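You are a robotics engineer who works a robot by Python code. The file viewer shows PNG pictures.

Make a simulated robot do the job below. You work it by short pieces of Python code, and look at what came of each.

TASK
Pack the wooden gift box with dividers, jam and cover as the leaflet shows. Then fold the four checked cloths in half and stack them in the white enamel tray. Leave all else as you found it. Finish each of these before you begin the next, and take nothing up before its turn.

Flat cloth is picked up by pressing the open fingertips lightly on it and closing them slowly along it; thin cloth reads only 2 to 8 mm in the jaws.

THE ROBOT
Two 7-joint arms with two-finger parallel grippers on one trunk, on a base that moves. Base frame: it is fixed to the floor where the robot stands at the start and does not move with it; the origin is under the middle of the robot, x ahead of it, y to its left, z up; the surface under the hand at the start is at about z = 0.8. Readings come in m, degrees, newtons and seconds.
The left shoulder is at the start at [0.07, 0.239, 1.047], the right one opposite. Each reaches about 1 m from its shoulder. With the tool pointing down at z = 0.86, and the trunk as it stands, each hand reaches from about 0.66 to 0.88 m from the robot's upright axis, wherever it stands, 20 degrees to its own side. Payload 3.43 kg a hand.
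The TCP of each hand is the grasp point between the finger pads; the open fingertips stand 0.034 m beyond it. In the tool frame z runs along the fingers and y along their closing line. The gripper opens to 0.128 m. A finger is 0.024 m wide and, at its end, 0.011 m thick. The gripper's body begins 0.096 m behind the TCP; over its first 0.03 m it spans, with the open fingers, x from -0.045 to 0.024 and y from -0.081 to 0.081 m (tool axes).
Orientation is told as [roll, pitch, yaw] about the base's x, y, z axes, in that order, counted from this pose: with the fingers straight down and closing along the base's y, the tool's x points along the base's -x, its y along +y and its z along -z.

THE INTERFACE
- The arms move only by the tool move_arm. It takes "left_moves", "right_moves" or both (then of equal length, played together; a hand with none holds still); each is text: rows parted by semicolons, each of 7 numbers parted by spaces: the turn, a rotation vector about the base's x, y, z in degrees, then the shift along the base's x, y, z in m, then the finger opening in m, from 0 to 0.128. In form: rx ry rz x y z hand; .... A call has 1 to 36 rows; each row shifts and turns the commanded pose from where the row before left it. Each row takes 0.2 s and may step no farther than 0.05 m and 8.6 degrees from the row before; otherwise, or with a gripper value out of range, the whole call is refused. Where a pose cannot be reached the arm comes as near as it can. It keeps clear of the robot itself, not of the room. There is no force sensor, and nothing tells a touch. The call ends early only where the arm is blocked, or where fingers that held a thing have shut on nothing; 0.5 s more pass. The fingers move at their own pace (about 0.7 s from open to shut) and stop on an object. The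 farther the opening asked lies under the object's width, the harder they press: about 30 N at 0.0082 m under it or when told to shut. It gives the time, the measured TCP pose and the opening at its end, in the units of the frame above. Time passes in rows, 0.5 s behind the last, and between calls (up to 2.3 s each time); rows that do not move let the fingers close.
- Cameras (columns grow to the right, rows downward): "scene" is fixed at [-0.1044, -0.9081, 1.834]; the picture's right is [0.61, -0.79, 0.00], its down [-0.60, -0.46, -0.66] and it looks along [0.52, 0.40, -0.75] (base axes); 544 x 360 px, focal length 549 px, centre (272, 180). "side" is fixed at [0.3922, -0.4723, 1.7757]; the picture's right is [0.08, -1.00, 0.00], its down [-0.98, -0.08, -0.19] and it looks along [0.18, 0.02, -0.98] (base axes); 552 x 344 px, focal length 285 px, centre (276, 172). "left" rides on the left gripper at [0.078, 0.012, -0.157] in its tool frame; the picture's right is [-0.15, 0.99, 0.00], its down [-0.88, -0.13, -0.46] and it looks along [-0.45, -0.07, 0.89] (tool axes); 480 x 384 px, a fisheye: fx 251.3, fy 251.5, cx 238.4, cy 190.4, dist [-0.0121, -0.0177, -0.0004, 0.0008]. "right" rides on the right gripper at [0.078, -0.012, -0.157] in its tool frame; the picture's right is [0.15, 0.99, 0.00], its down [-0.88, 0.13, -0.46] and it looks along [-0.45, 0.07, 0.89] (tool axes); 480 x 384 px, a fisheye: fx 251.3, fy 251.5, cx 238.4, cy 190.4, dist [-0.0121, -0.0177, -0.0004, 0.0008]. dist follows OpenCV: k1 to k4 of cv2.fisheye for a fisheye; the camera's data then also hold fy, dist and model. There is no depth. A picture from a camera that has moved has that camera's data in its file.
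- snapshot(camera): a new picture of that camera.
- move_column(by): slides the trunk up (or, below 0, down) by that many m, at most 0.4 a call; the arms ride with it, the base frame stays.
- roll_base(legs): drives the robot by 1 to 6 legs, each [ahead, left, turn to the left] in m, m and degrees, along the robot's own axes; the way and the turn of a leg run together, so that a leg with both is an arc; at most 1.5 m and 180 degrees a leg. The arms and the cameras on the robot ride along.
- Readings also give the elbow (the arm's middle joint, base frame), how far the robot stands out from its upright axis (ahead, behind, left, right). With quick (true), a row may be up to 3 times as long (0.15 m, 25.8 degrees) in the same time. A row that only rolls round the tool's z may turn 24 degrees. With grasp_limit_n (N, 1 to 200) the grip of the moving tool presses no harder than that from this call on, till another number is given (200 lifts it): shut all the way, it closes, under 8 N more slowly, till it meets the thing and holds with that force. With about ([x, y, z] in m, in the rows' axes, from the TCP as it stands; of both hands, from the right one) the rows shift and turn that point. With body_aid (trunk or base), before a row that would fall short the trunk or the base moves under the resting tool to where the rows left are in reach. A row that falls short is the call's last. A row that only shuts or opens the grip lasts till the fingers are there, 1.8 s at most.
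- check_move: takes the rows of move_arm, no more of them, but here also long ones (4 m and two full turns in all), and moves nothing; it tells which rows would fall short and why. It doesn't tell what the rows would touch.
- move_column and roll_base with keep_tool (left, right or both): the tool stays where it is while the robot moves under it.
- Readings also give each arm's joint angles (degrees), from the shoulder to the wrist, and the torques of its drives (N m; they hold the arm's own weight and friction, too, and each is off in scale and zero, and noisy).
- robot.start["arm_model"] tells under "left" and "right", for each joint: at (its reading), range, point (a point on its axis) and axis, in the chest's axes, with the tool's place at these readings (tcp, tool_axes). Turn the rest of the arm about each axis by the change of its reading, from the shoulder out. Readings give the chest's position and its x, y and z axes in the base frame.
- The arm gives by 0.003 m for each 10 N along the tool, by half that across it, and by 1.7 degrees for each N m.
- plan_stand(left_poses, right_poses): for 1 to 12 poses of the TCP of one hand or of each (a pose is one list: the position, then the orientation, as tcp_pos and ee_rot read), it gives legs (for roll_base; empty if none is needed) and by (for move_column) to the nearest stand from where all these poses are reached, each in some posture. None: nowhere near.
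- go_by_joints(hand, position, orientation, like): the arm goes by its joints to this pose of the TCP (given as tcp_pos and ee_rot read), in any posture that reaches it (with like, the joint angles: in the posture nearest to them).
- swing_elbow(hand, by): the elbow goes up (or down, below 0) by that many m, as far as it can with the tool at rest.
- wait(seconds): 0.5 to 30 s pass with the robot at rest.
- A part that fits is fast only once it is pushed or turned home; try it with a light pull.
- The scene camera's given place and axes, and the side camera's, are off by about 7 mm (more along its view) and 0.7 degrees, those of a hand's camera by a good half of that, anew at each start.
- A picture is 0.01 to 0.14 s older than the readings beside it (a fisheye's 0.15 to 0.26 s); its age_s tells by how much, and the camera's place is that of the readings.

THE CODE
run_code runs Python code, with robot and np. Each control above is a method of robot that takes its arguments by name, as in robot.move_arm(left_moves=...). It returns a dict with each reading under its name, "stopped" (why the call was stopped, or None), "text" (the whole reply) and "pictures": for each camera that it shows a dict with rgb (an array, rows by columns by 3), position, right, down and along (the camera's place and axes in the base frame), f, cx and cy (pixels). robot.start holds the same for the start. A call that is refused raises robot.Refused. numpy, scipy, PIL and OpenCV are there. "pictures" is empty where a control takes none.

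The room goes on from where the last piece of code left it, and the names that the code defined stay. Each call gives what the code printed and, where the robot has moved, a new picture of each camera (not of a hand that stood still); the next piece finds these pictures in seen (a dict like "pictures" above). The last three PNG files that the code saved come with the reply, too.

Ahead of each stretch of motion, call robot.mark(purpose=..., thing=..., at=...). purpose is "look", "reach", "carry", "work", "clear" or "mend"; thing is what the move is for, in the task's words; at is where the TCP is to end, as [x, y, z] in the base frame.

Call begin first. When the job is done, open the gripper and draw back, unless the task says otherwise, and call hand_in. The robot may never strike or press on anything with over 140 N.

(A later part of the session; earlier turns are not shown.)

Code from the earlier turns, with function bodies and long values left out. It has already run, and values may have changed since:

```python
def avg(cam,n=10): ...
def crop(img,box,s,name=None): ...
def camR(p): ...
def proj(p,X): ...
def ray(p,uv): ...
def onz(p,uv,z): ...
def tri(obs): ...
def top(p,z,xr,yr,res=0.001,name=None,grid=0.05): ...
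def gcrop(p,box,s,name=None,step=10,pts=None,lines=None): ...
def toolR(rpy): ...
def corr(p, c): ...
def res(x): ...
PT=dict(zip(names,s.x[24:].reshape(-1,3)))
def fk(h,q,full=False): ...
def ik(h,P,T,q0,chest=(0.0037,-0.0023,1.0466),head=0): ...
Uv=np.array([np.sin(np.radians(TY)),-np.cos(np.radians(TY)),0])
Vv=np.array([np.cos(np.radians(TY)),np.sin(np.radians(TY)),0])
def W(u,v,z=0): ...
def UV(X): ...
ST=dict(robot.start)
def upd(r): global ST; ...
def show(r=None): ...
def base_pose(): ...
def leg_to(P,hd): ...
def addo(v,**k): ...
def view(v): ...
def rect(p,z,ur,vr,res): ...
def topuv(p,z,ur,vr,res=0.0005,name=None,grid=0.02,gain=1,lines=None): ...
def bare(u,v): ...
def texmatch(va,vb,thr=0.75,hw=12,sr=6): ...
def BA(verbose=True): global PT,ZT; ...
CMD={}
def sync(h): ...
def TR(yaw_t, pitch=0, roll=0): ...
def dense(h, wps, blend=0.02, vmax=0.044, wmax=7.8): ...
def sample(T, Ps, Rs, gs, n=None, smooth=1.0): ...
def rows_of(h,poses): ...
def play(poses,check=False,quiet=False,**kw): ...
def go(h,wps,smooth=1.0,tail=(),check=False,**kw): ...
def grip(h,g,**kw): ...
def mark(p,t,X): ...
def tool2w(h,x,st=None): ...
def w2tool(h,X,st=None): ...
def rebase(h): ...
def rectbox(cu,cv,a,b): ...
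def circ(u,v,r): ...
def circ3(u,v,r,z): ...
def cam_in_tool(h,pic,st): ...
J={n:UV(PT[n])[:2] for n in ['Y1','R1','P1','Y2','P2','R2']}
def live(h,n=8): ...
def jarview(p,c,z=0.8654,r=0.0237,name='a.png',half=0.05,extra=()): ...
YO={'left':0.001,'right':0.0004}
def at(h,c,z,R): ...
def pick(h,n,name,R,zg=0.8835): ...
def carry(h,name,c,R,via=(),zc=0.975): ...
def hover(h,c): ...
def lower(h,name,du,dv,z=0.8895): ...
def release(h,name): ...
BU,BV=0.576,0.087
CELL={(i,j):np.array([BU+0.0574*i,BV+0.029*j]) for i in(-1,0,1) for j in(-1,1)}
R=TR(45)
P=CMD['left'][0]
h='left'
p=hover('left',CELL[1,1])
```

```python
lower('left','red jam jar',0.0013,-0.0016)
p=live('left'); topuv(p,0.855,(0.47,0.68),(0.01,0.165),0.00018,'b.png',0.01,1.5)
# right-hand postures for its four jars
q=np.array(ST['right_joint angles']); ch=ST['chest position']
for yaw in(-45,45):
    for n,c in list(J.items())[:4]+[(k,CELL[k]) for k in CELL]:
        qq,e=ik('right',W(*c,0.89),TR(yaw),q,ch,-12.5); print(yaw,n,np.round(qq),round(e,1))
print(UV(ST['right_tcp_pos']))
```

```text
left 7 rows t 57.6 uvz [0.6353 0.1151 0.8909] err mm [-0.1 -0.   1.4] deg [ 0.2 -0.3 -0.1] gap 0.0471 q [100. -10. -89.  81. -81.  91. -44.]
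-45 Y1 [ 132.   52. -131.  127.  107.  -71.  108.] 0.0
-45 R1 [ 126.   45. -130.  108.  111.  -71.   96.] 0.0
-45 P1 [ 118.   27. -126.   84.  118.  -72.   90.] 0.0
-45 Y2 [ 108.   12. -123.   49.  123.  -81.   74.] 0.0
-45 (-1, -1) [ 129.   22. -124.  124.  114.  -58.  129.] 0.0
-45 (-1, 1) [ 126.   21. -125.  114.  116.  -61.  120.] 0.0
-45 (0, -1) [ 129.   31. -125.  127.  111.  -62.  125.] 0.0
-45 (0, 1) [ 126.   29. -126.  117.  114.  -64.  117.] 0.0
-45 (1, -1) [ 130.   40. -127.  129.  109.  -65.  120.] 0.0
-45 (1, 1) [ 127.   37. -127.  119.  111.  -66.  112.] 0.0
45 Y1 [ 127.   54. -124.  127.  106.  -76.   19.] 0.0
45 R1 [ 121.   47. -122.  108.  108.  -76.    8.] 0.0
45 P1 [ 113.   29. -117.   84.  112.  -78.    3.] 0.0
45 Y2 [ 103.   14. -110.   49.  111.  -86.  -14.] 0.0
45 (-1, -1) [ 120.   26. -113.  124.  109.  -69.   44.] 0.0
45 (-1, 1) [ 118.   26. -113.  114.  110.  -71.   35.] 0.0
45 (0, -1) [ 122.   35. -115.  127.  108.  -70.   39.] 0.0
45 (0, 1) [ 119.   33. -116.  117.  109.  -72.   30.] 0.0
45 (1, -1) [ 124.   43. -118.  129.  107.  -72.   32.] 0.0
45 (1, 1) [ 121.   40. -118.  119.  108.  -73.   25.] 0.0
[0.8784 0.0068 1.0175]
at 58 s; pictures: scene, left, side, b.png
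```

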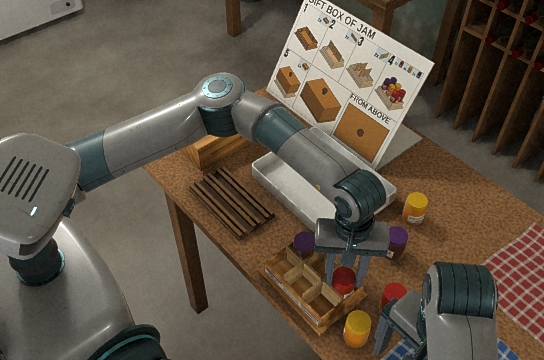

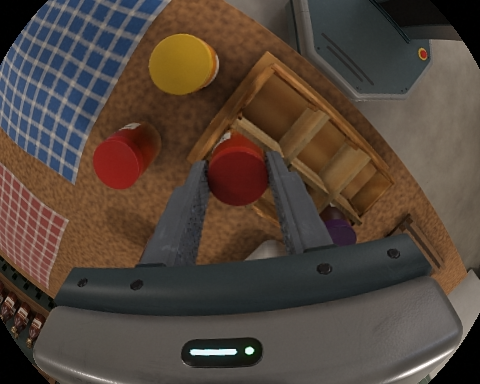

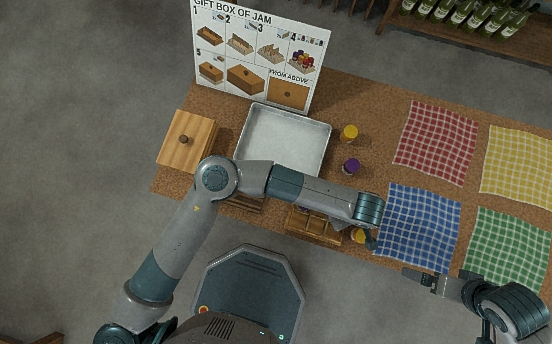

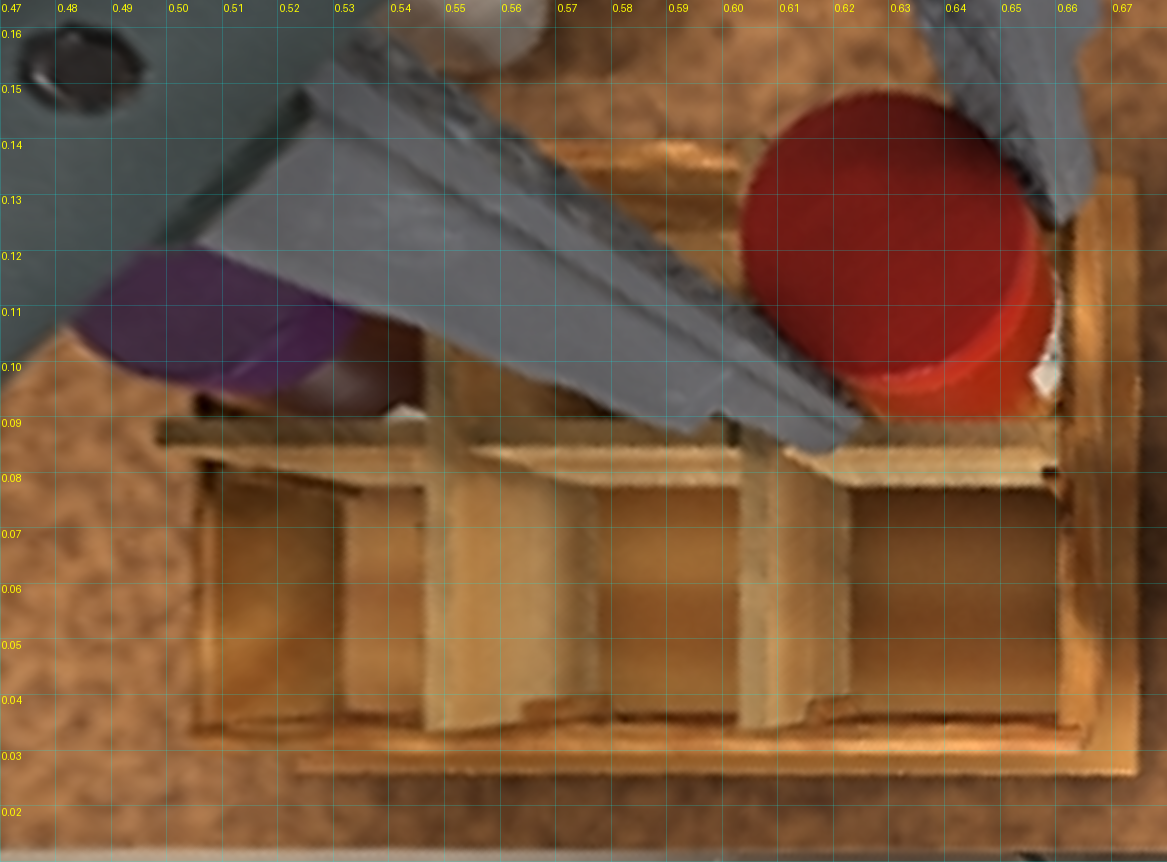

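```python
def go2(wl,wr,smooth=1.3,dl=0,dr=0,same=False,tail=(),check=False,**kw):
    D={'left':dense('left',wl),'right':dense('right',wr)}
    if same:
        T=np.r_[0,np.cumsum(np.maximum(np.diff(D['left'][0]),np.diff(D['right'][0])))]
        D={h:(T,)+tuple(D[h][1:]) for h in D}
    ps={h:sample(*D[h],smooth=smooth) for h in D}
    for h,d in(('left',dl),('right',dr)): ps[h]=[tuple(CMD[h])]*d+ps[h]
    n=max(len(p) for p in ps.values())
    for h in ps:
        ps[h]=ps[h]+[ps[h][-1]]*(n-len(ps[h]))
        for g in tail: ps[h].append((ps[h][-1][0],ps[h][-1][1],g))
    return play(ps,check=check,**kw)
release('left','red jam jar')
sync('right'); CMD['right'][2]=0.128
P=CMD['left'][0]; R=TR(45); KN=UV(PT['knob'])[:2]
wl=[(P+[0,0,0.055],None,0.058,0.035),(W(*KN,0.965),TR(90),0.055)]
wr=[(at('right',J['Y2'],0.96,R),R,0.072),(at('right',J['Y2'],0.925,R),R,0.072,0.025)]
go2(wl,wr,dr=3,check=True)
mark('reach','yellow jam jar',W(*J['Y2'],0.8835))
go2(wl,wr,dr=3)
p=live('right'); jarview(p,J['Y2'],r=0.023); jarview(p,J['P1'],r=0.023,name='b.png')
```

```text
every row is in reach
left 17 rows t 63.4 uvz [0.0895 0.1925 0.9657] err mm [-0.2 -0.1  0.7] deg [0.1 0.1 0. ] gap 0.0551 q [106.  53. -89. 100. -78. 102. -42.]
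right 17 rows t 63.4 uvz [0.5974 0.3873 0.9269] err mm [-1.2 -0.5  1.9] deg [0.1 0.1 0.1] gap 0.0728 q [ 108.   14. -114.   49.  116.  -88.  -15.]
at 63 s; pictures: scene, right, left, side, a.png, b.png
```

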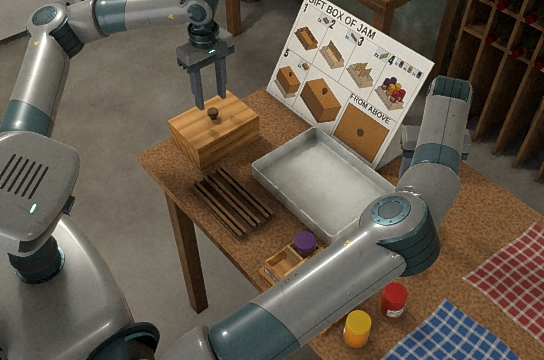

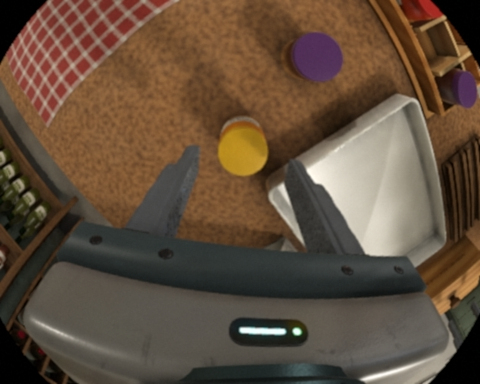

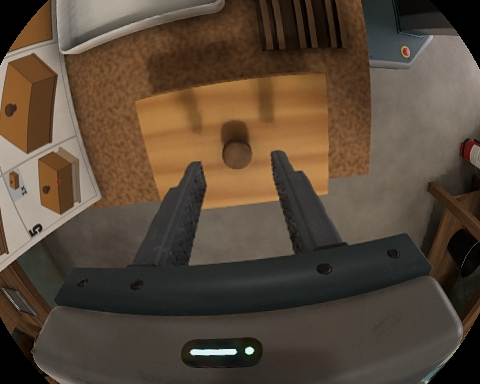

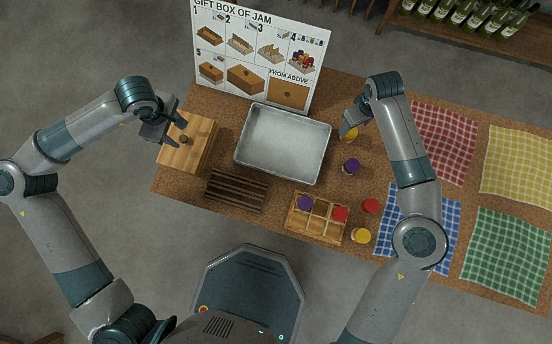

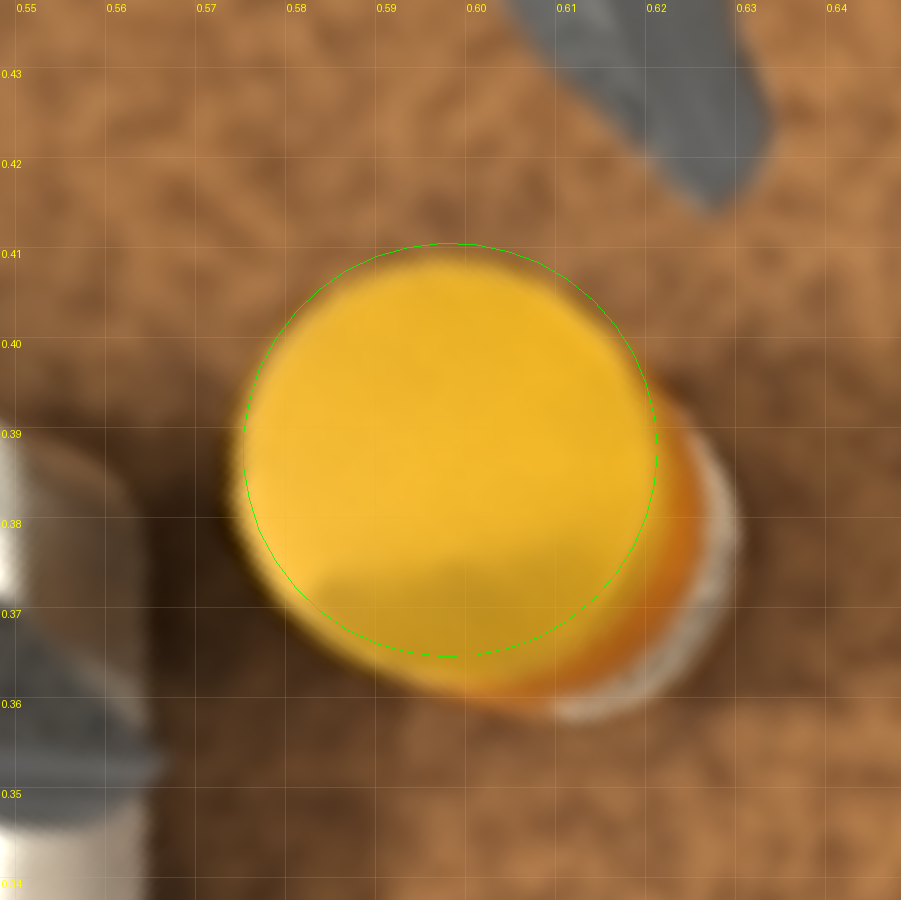

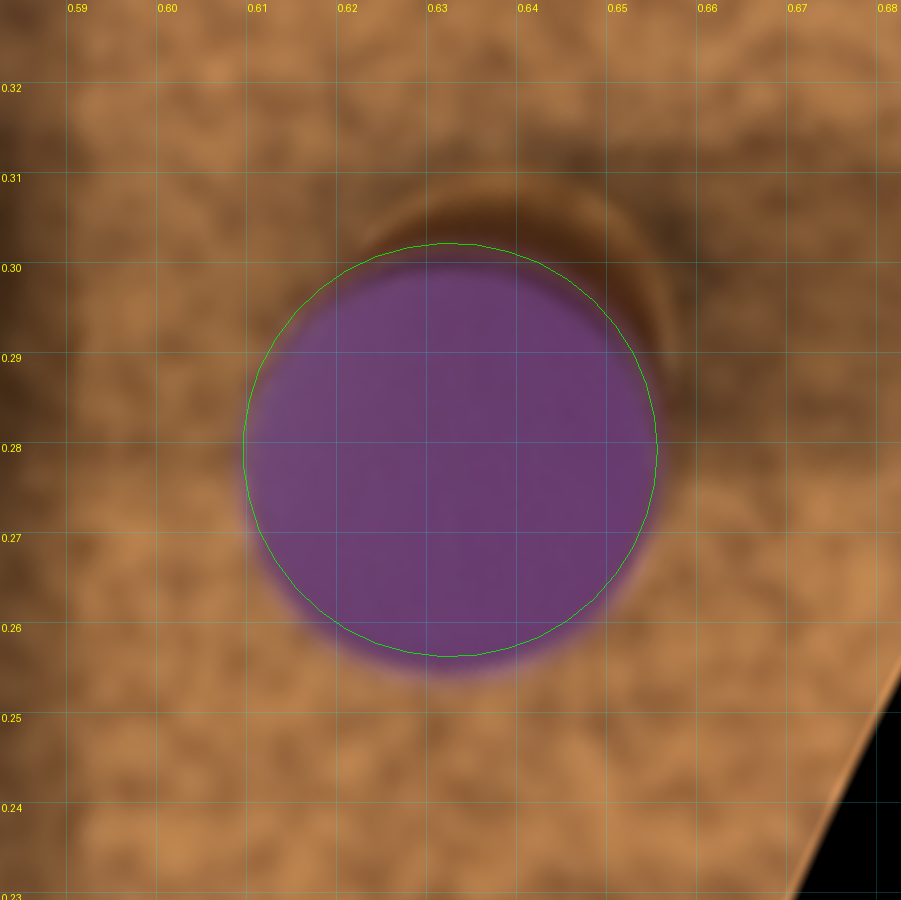

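```python
CMD['right'][0]=CMD['right'][0]-0.0008*Uv-0.0004*Vv+[0,0,0.0014]
J['Y2']=np.array([0.5974,0.3852]); J['P1']=np.array([0.633,0.277])
BU,BV=0.5755,0.0868
CELL={(i,j):np.array([BU+0.0574*i,BV+0.029*j]) for i in(-1,0,1) for j in(-1,1)}
R=TR(45); pick('right','Y2','yellow jam jar',R)
carry('right','yellow jam jar',CELL[0,1],R)
p=hover('right',CELL[0,1])
```

```text
right 4 rows t 64.8 uvz [0.5975 0.3844 0.8838] err mm [-0.2 -1.1  0.3] deg [ 0.2 -0.1  0.1] gap 0.0463 q [ 106.   15. -115.   53.  115.  -83.  -13.]
right 11 rows t 68.0 uvz [0.5756 0.1153 0.9478] err mm [-0.2 -0.8  0.8] deg [-0.1  0.   0.1] gap 0.0463 q [ 126.   33. -115.  115.  116.  -75.   27.]
cen [0.5755 0.1158] cell [0.5755 0.1158]
at 68 s; pictures: scene, right, side, a.png, b.png
```

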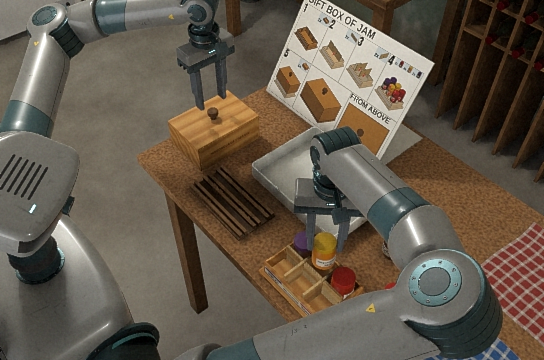

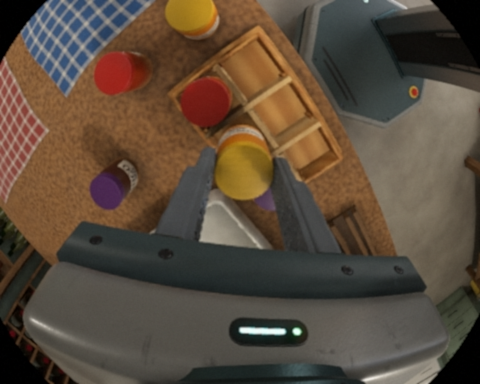

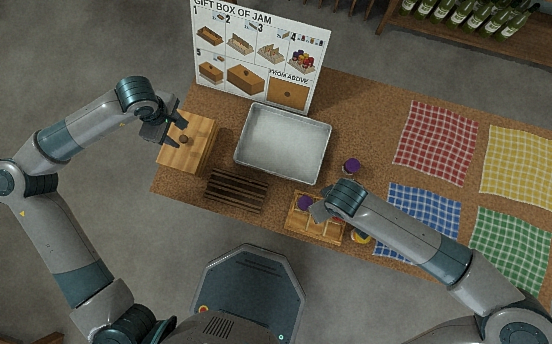

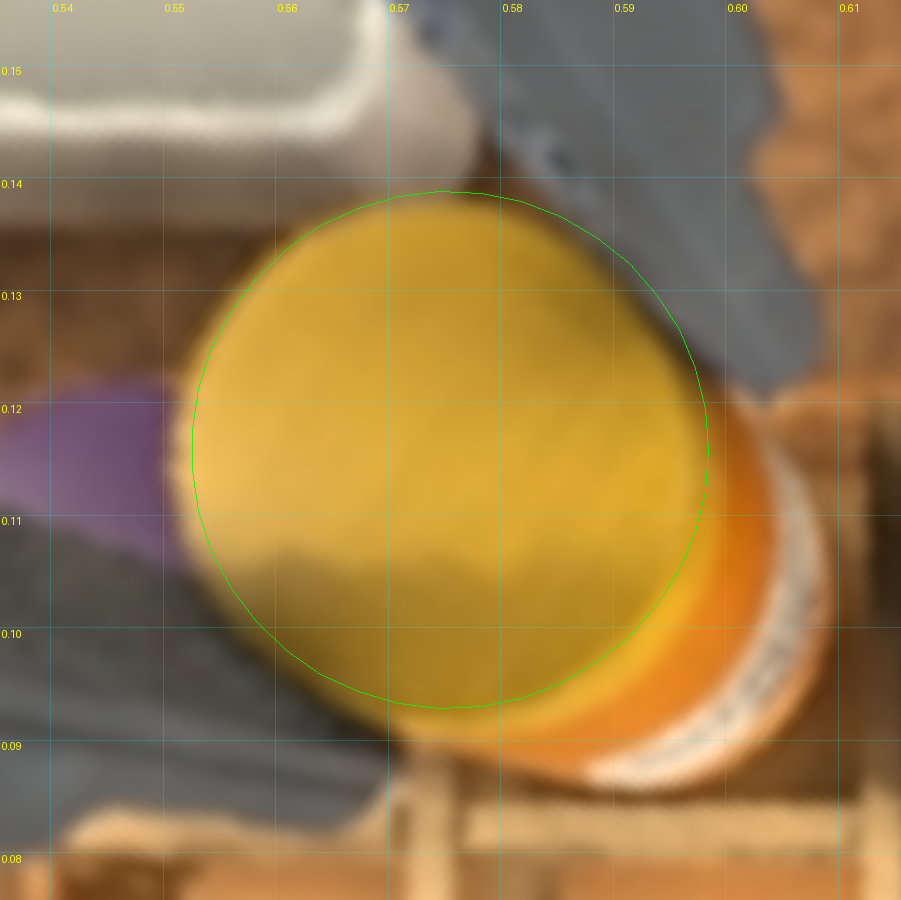

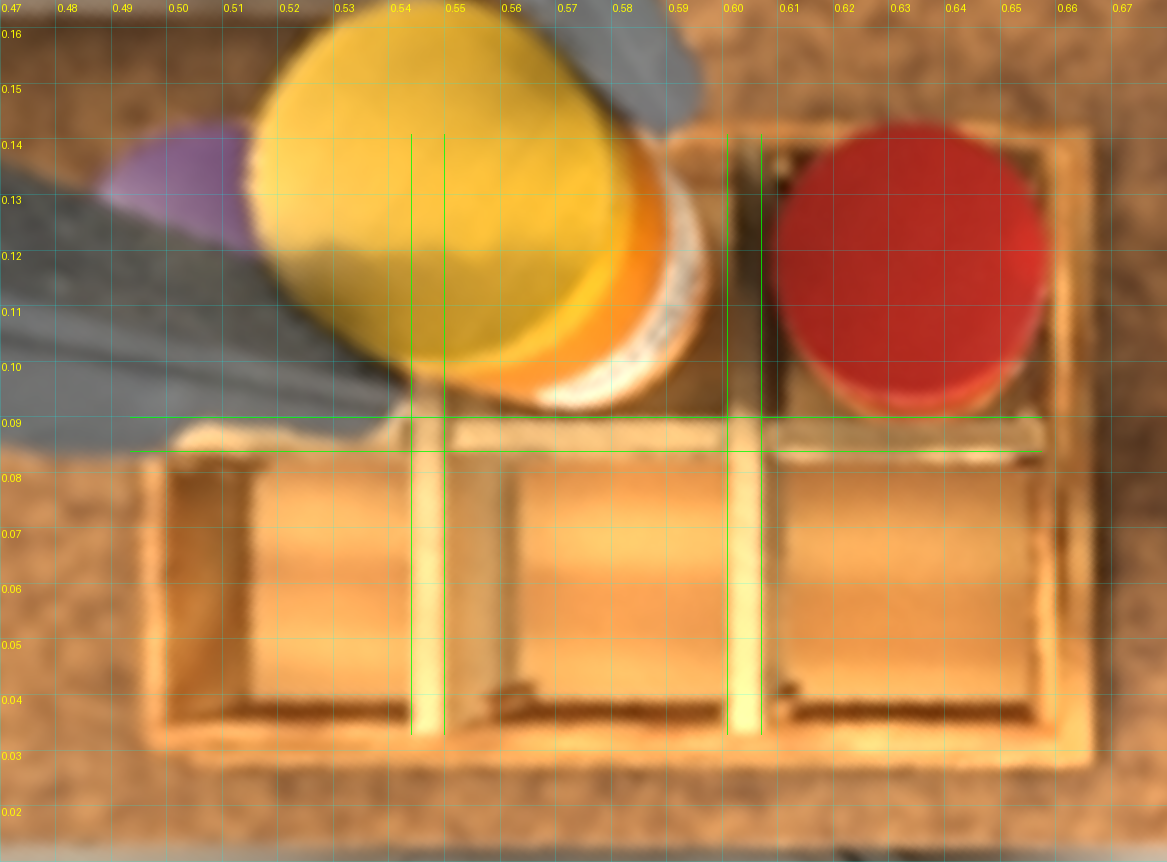

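```python
lower('right','yellow jam jar',0.001,0.0006)
p=live('right'); topuv(p,0.855,(0.47,0.68),(0.01,0.165),0.00018,'b.png',0.01,1.2)
```

```text
right 7 rows t 69.8 uvz [0.5759 0.1167 0.8923] err mm [-0.9 -0.   2.8] deg [0.  0.  0.2] gap 0.0463 q [ 121.   33. -117.  118.  110.  -71.   30.]
at 70 s; pictures: scene, right, side, b.png
```

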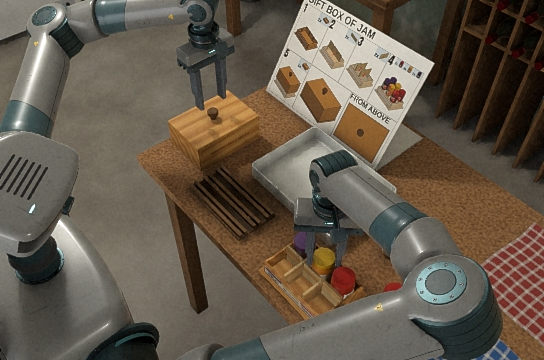

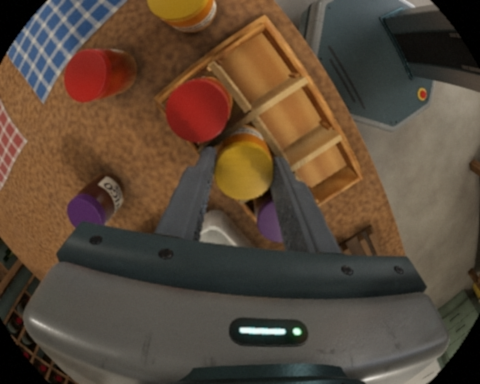

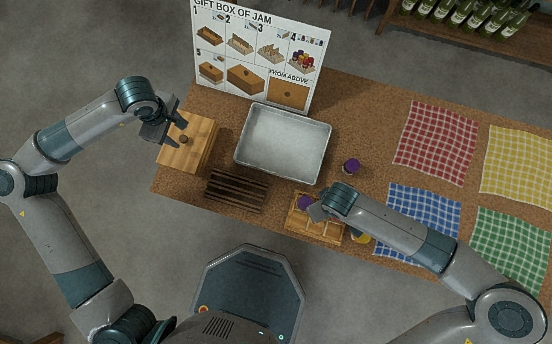

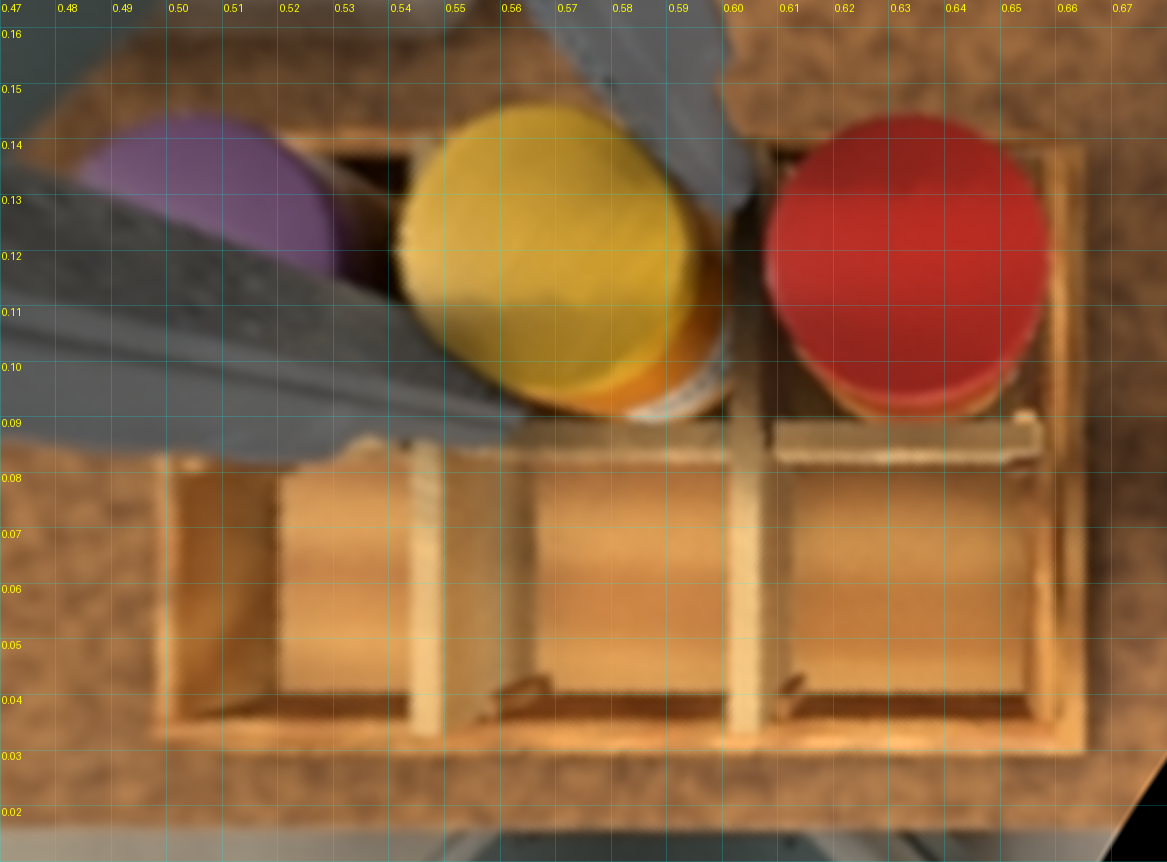

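```python
jarview(p,J['R1'],r=0.0233,name='c.png')
YO['right']=0.0014
def fetch(h,n,name,R):
    P=CMD[h][0]; mark('reach',name,W(*J[n],0.8835))
    go(h,[(np.r_[P[:2],0.94],None,0.058,0.035),(at(h,J[n],0.94,R),R,0.07),(at(h,J[n],0.905,R),R,0.07,0.03),(at(h,J[n],0.8835,R),R,0.066,0.02)],smooth=1.3,tail=[0.03])
    assert 0.04<ST[h+'_finger_gap']<0.05
release('right','yellow jam jar')
fetch('right','P1','purple jam jar',R)
carry('right','purple jam jar',CELL[-1,-1],R)
p=hover('right',CELL[-1,-1])
```

```text
right 10 rows t 73.6 uvz [0.6338 0.2782 0.8832] err mm [-0.2  0.2 -0.3] deg [-0.1  0.3  0.1] gap 0.0468 q [ 113.   30. -117.   86.  112.  -77.    3.]
right 11 rows t 76.2 uvz [0.5181 0.0586 0.9475] err mm [-1.  -0.2  0.5] deg [-0.2  0.3  0.1] gap 0.0468 q [ 128.   26. -112.  122.  118.  -71.   39.]
cen [0.5181 0.0578] cell [0.5181 0.0578]
at 76 s; pictures: scene, right, side, c.png, a.png, b.png
```

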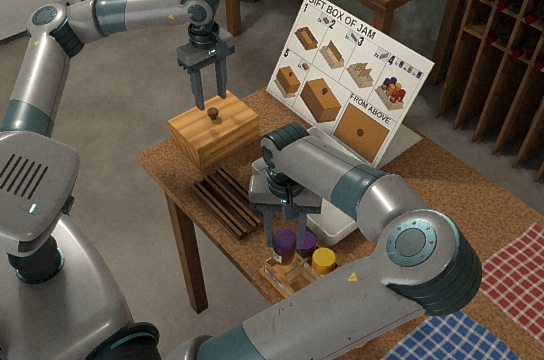

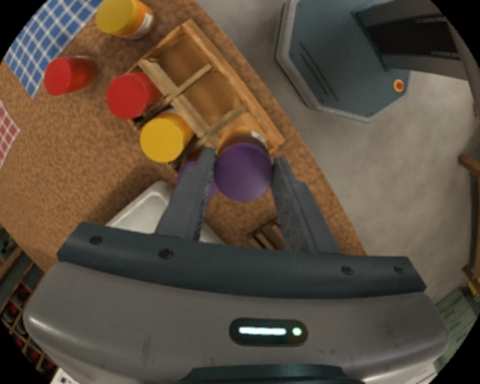

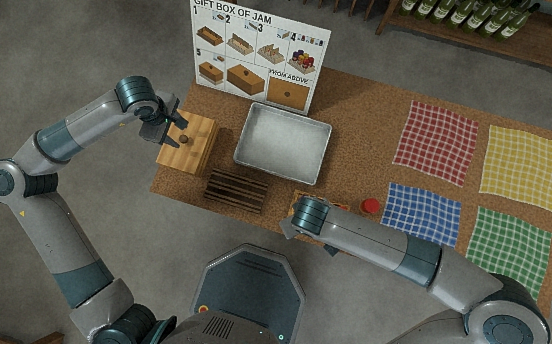

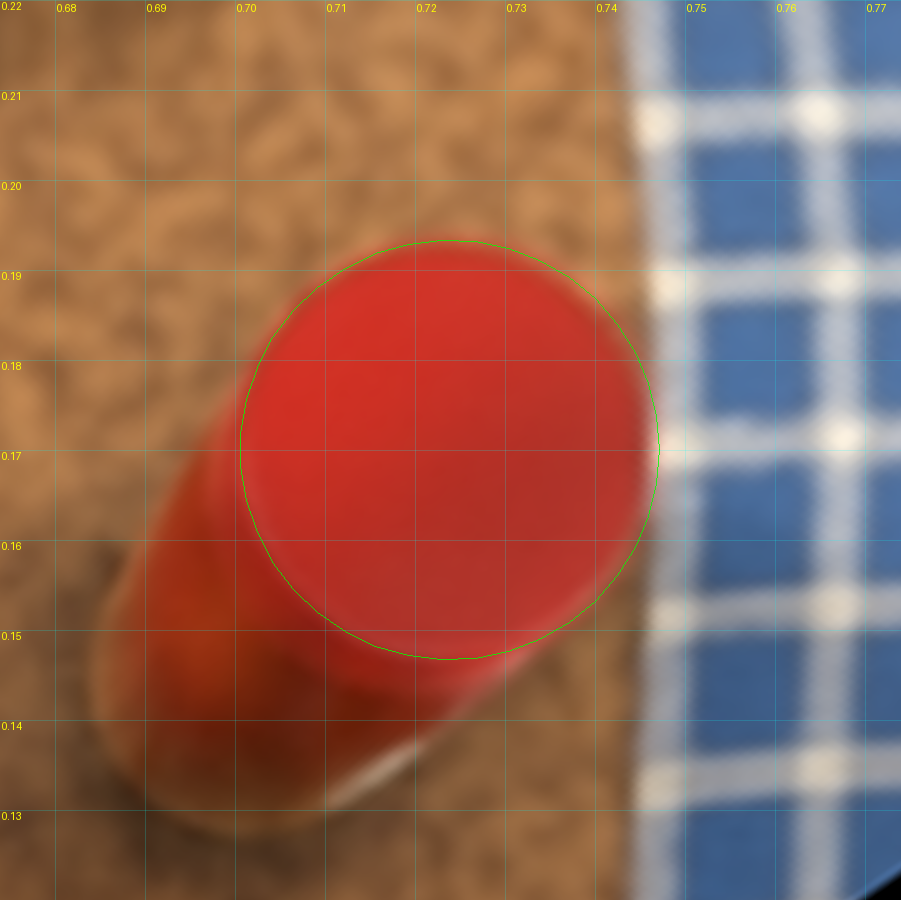

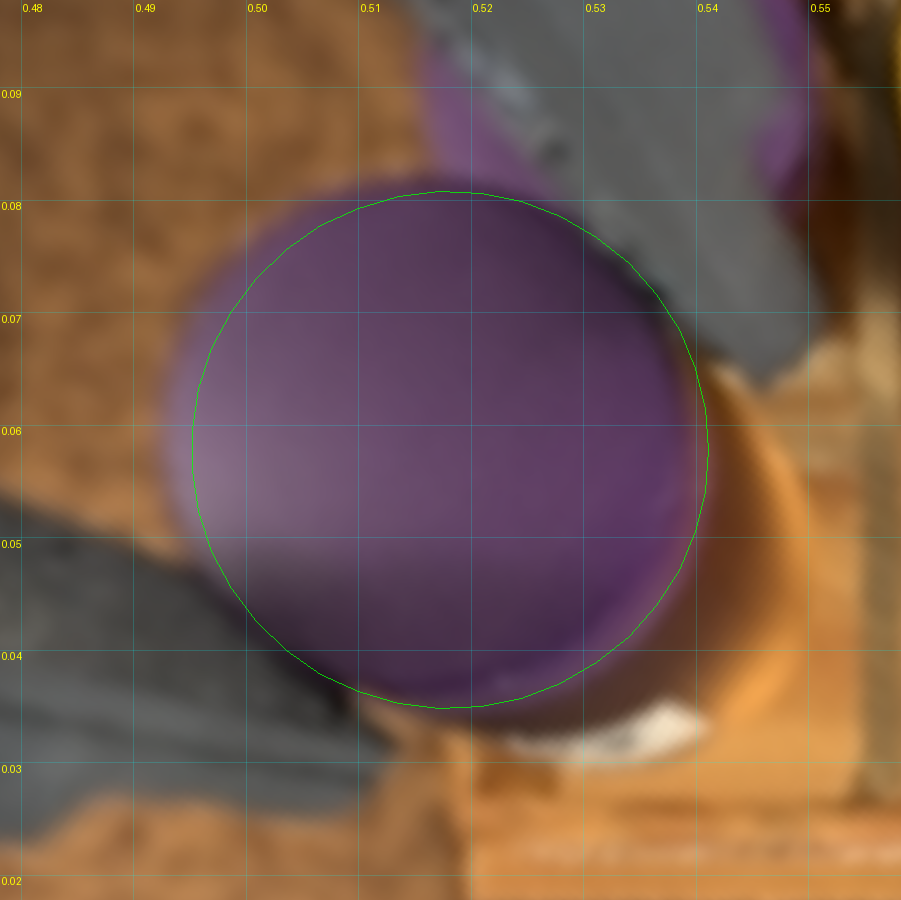

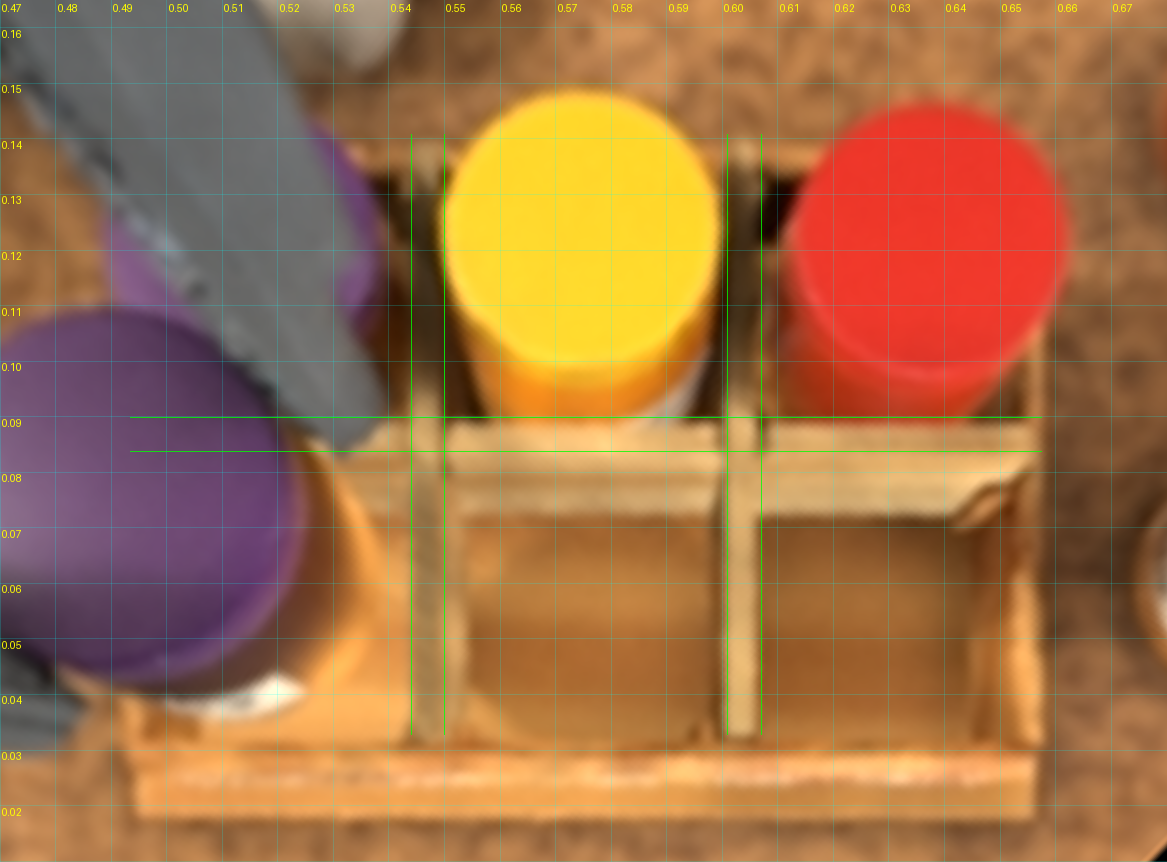

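```python
jarview(p,J['Y1'],r=0.0233,name='c.png')
lower('right','purple jam jar',0.0018,-0.002)
p=live('right'); topuv(p,0.855,(0.47,0.68),(0.01,0.165),0.00018,'b.png',0.01,1.2)
```

```text
right 7 rows t 78.0 uvz [0.5203 0.0569 0.8915] err mm [-0.6  0.1  2. ] deg [-0.2  0.3  0.1] gap 0.0468 q [ 124.   26. -116.  125.  111.  -66.   42.]
at 78 s; pictures: scene, right, side, c.png, b.png
```

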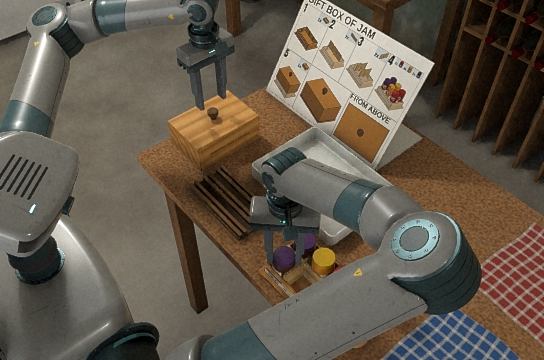

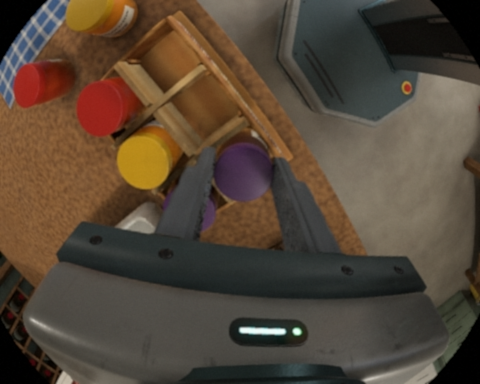

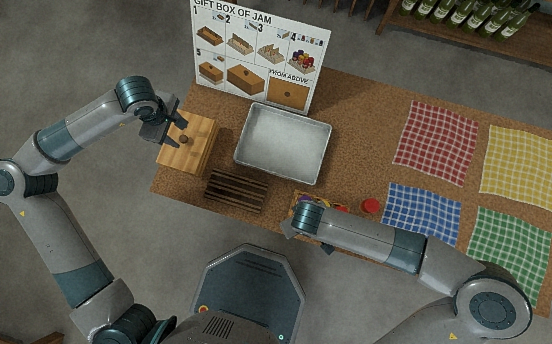

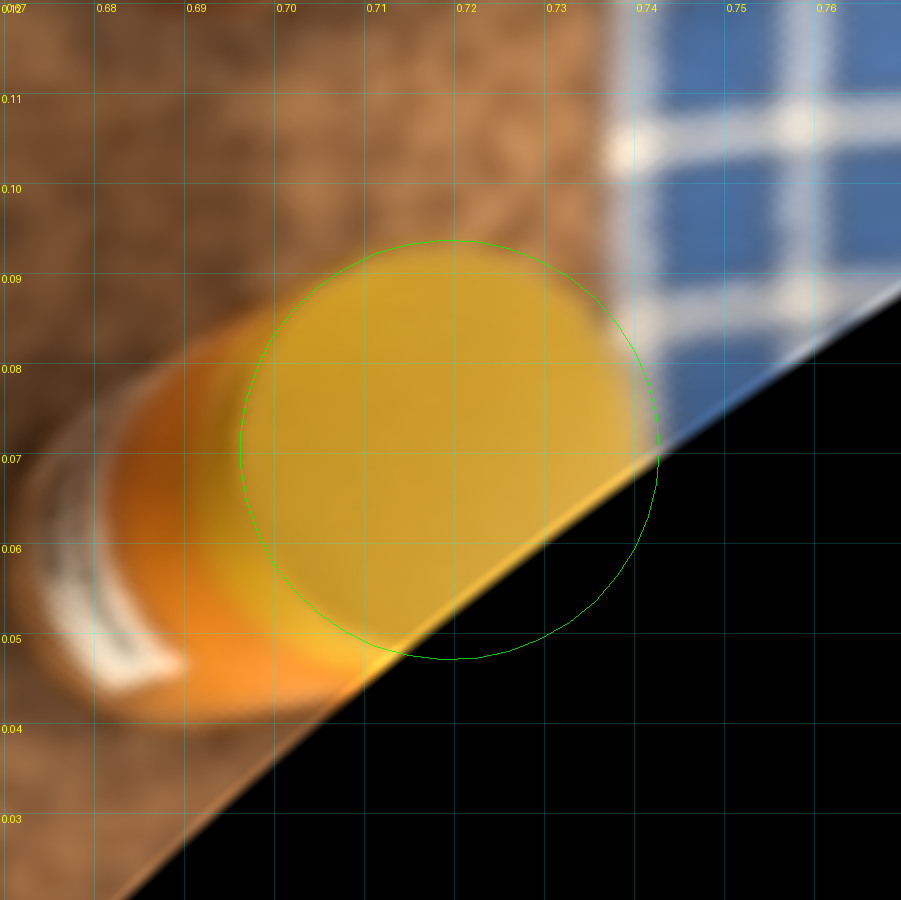

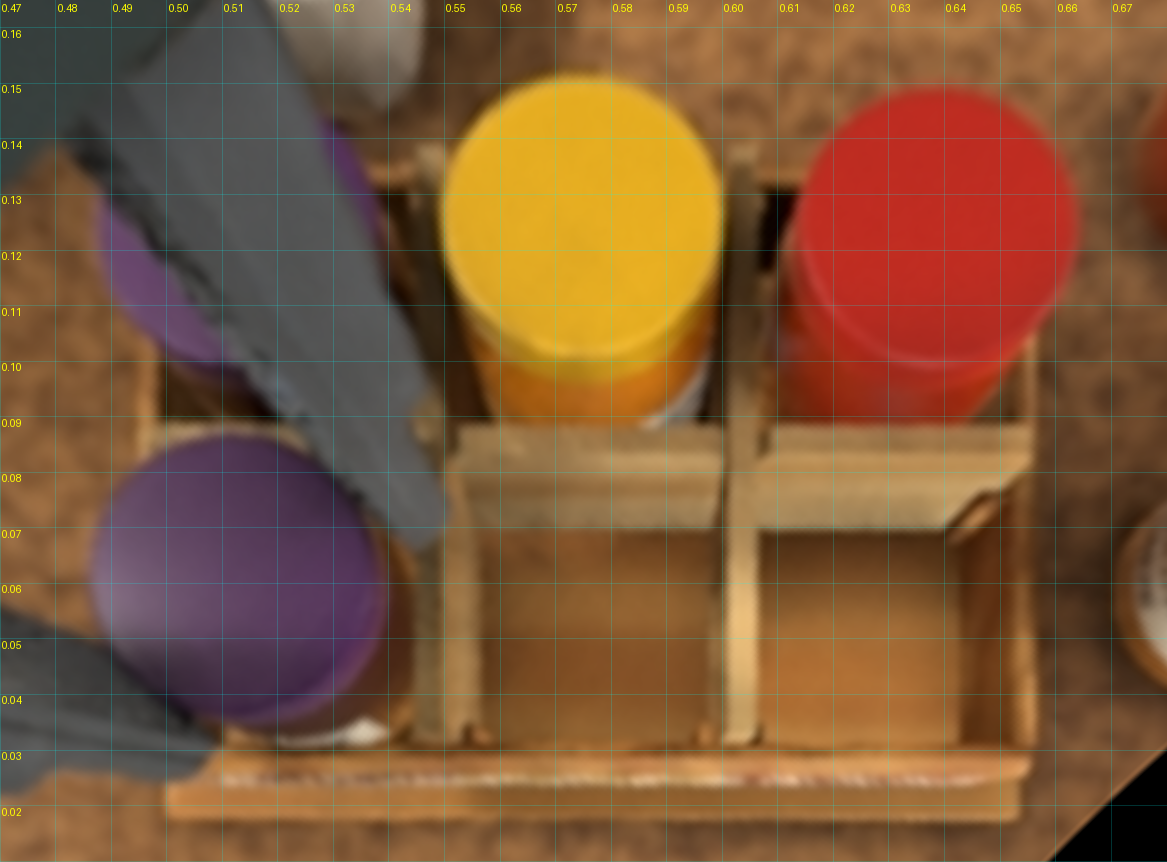

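```python
J['Y1']=np.array([0.7192,0.0698]); J['R1']=np.array([0.7238,0.1697])
BU,BV=0.5753,0.0863
CELL={(i,j):np.array([BU+0.0574*i,BV+0.029*j]) for i in(-1,0,1) for j in(-1,1)}
release('right','purple jam jar')
fetch('right','Y1','yellow jam jar',R)
carry('right','yellow jam jar',CELL[0,-1],R)
p=hover('right',CELL[0,-1])
```

```text
right 11 rows t 81.8 uvz [0.7202 0.0701 0.8836] err mm [ 0.  -0.7  0.1] deg [-0.2  0.1  0.1] gap 0.0468 q [ 126.   54. -123.  127.  105.  -76.   20.]
right 9 rows t 84.0 uvz [0.5762 0.0581 0.9481] err mm [-0.1 -0.2  1.1] deg [-0.2  0.1  0.1] gap 0.0468 q [ 130.   34. -115.  125.  117.  -72.   34.]
cen [0.5753 0.0573] cell [0.5753 0.0573]
at 84 s; pictures: scene, right, side, a.png, b.png
```

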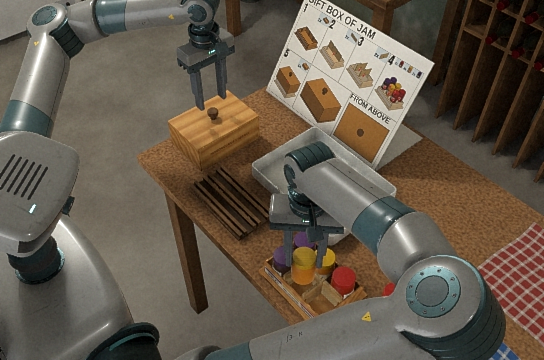

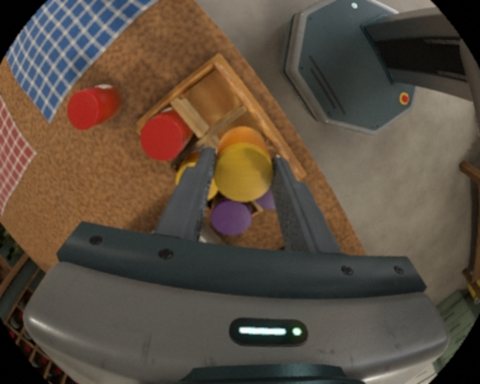

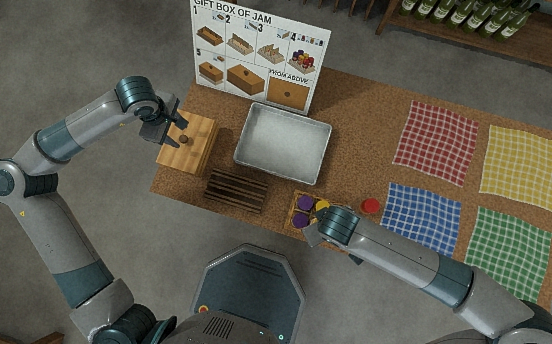

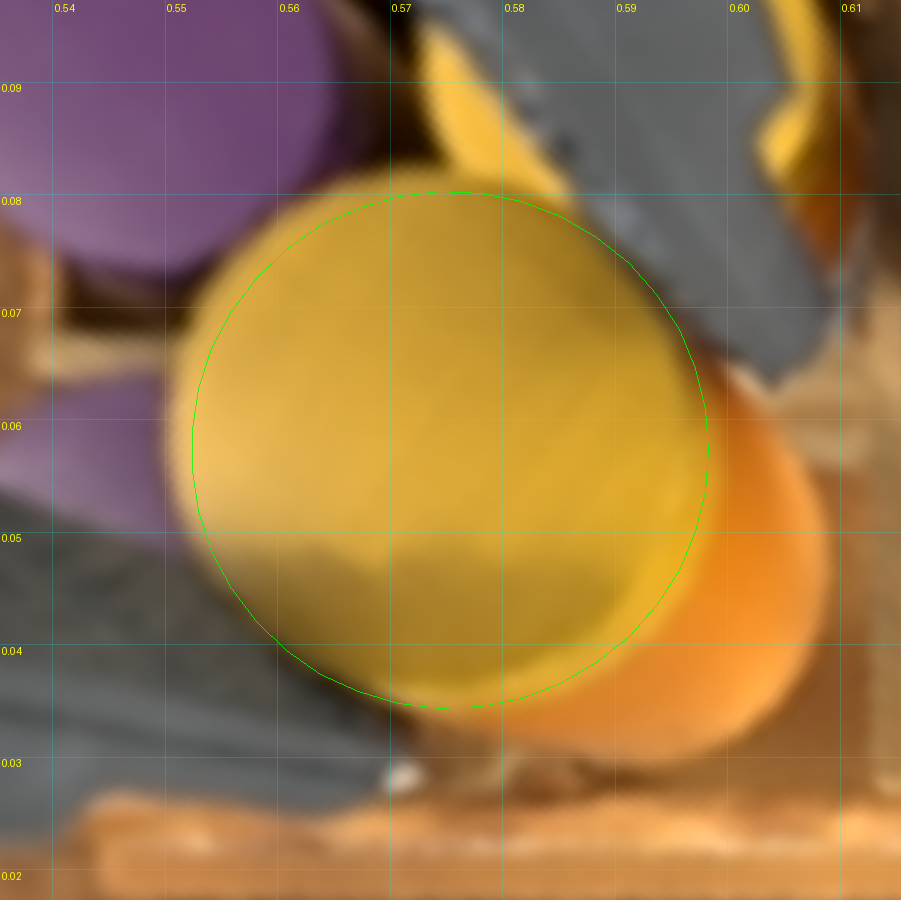

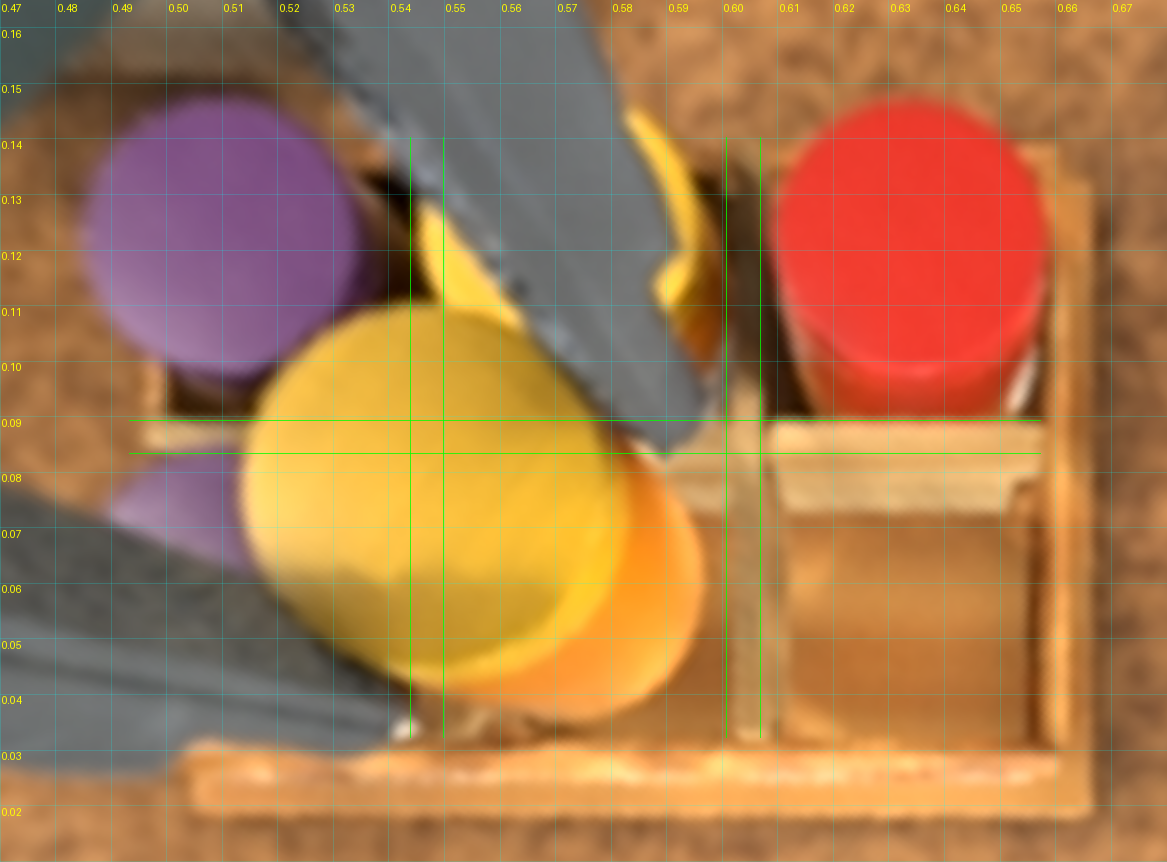

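```python
lower('right','yellow jam jar',0.0024,-0.002)
assert ST['right_tcp_pos'][2]<0.8935
J['R1']=np.array([0.7228,0.1707])
release('right','yellow jam jar')
fetch('right','R1','red jam jar',R)
carry('right','red jam jar',CELL[1,-1]+[0.0006,-0.0004],R)
p=hover('right',CELL[1,-1])
```

```text
right 7 rows t 85.7 uvz [0.5778 0.0565 0.8917] err mm [-0.9  0.2  2.2] deg [-0.1  0.   0.1] gap 0.0468 q [ 126.   34. -119.  128.  110.  -67.   38.]
right 11 rows t 89.2 uvz [0.7234 0.1706 0.8842] err mm [-0.4 -1.1  0.7] deg [-0.1 -0.3  0.2] gap 0.0463 q [ 122.   47. -123.  109.  107.  -76.    8.]
right 9 rows t 91.6 uvz [0.6338 0.0574 0.9474] err mm [-0.5 -0.5  0.4] deg [-0.1  0.2  0.1] gap 0.0463 q [ 132.   42. -118.  127.  116.  -75.   28.]
cen [0.6333 0.0569] cell [0.6327 0.0573]
at 92 s; pictures: scene, right, side, a.png, b.png
```

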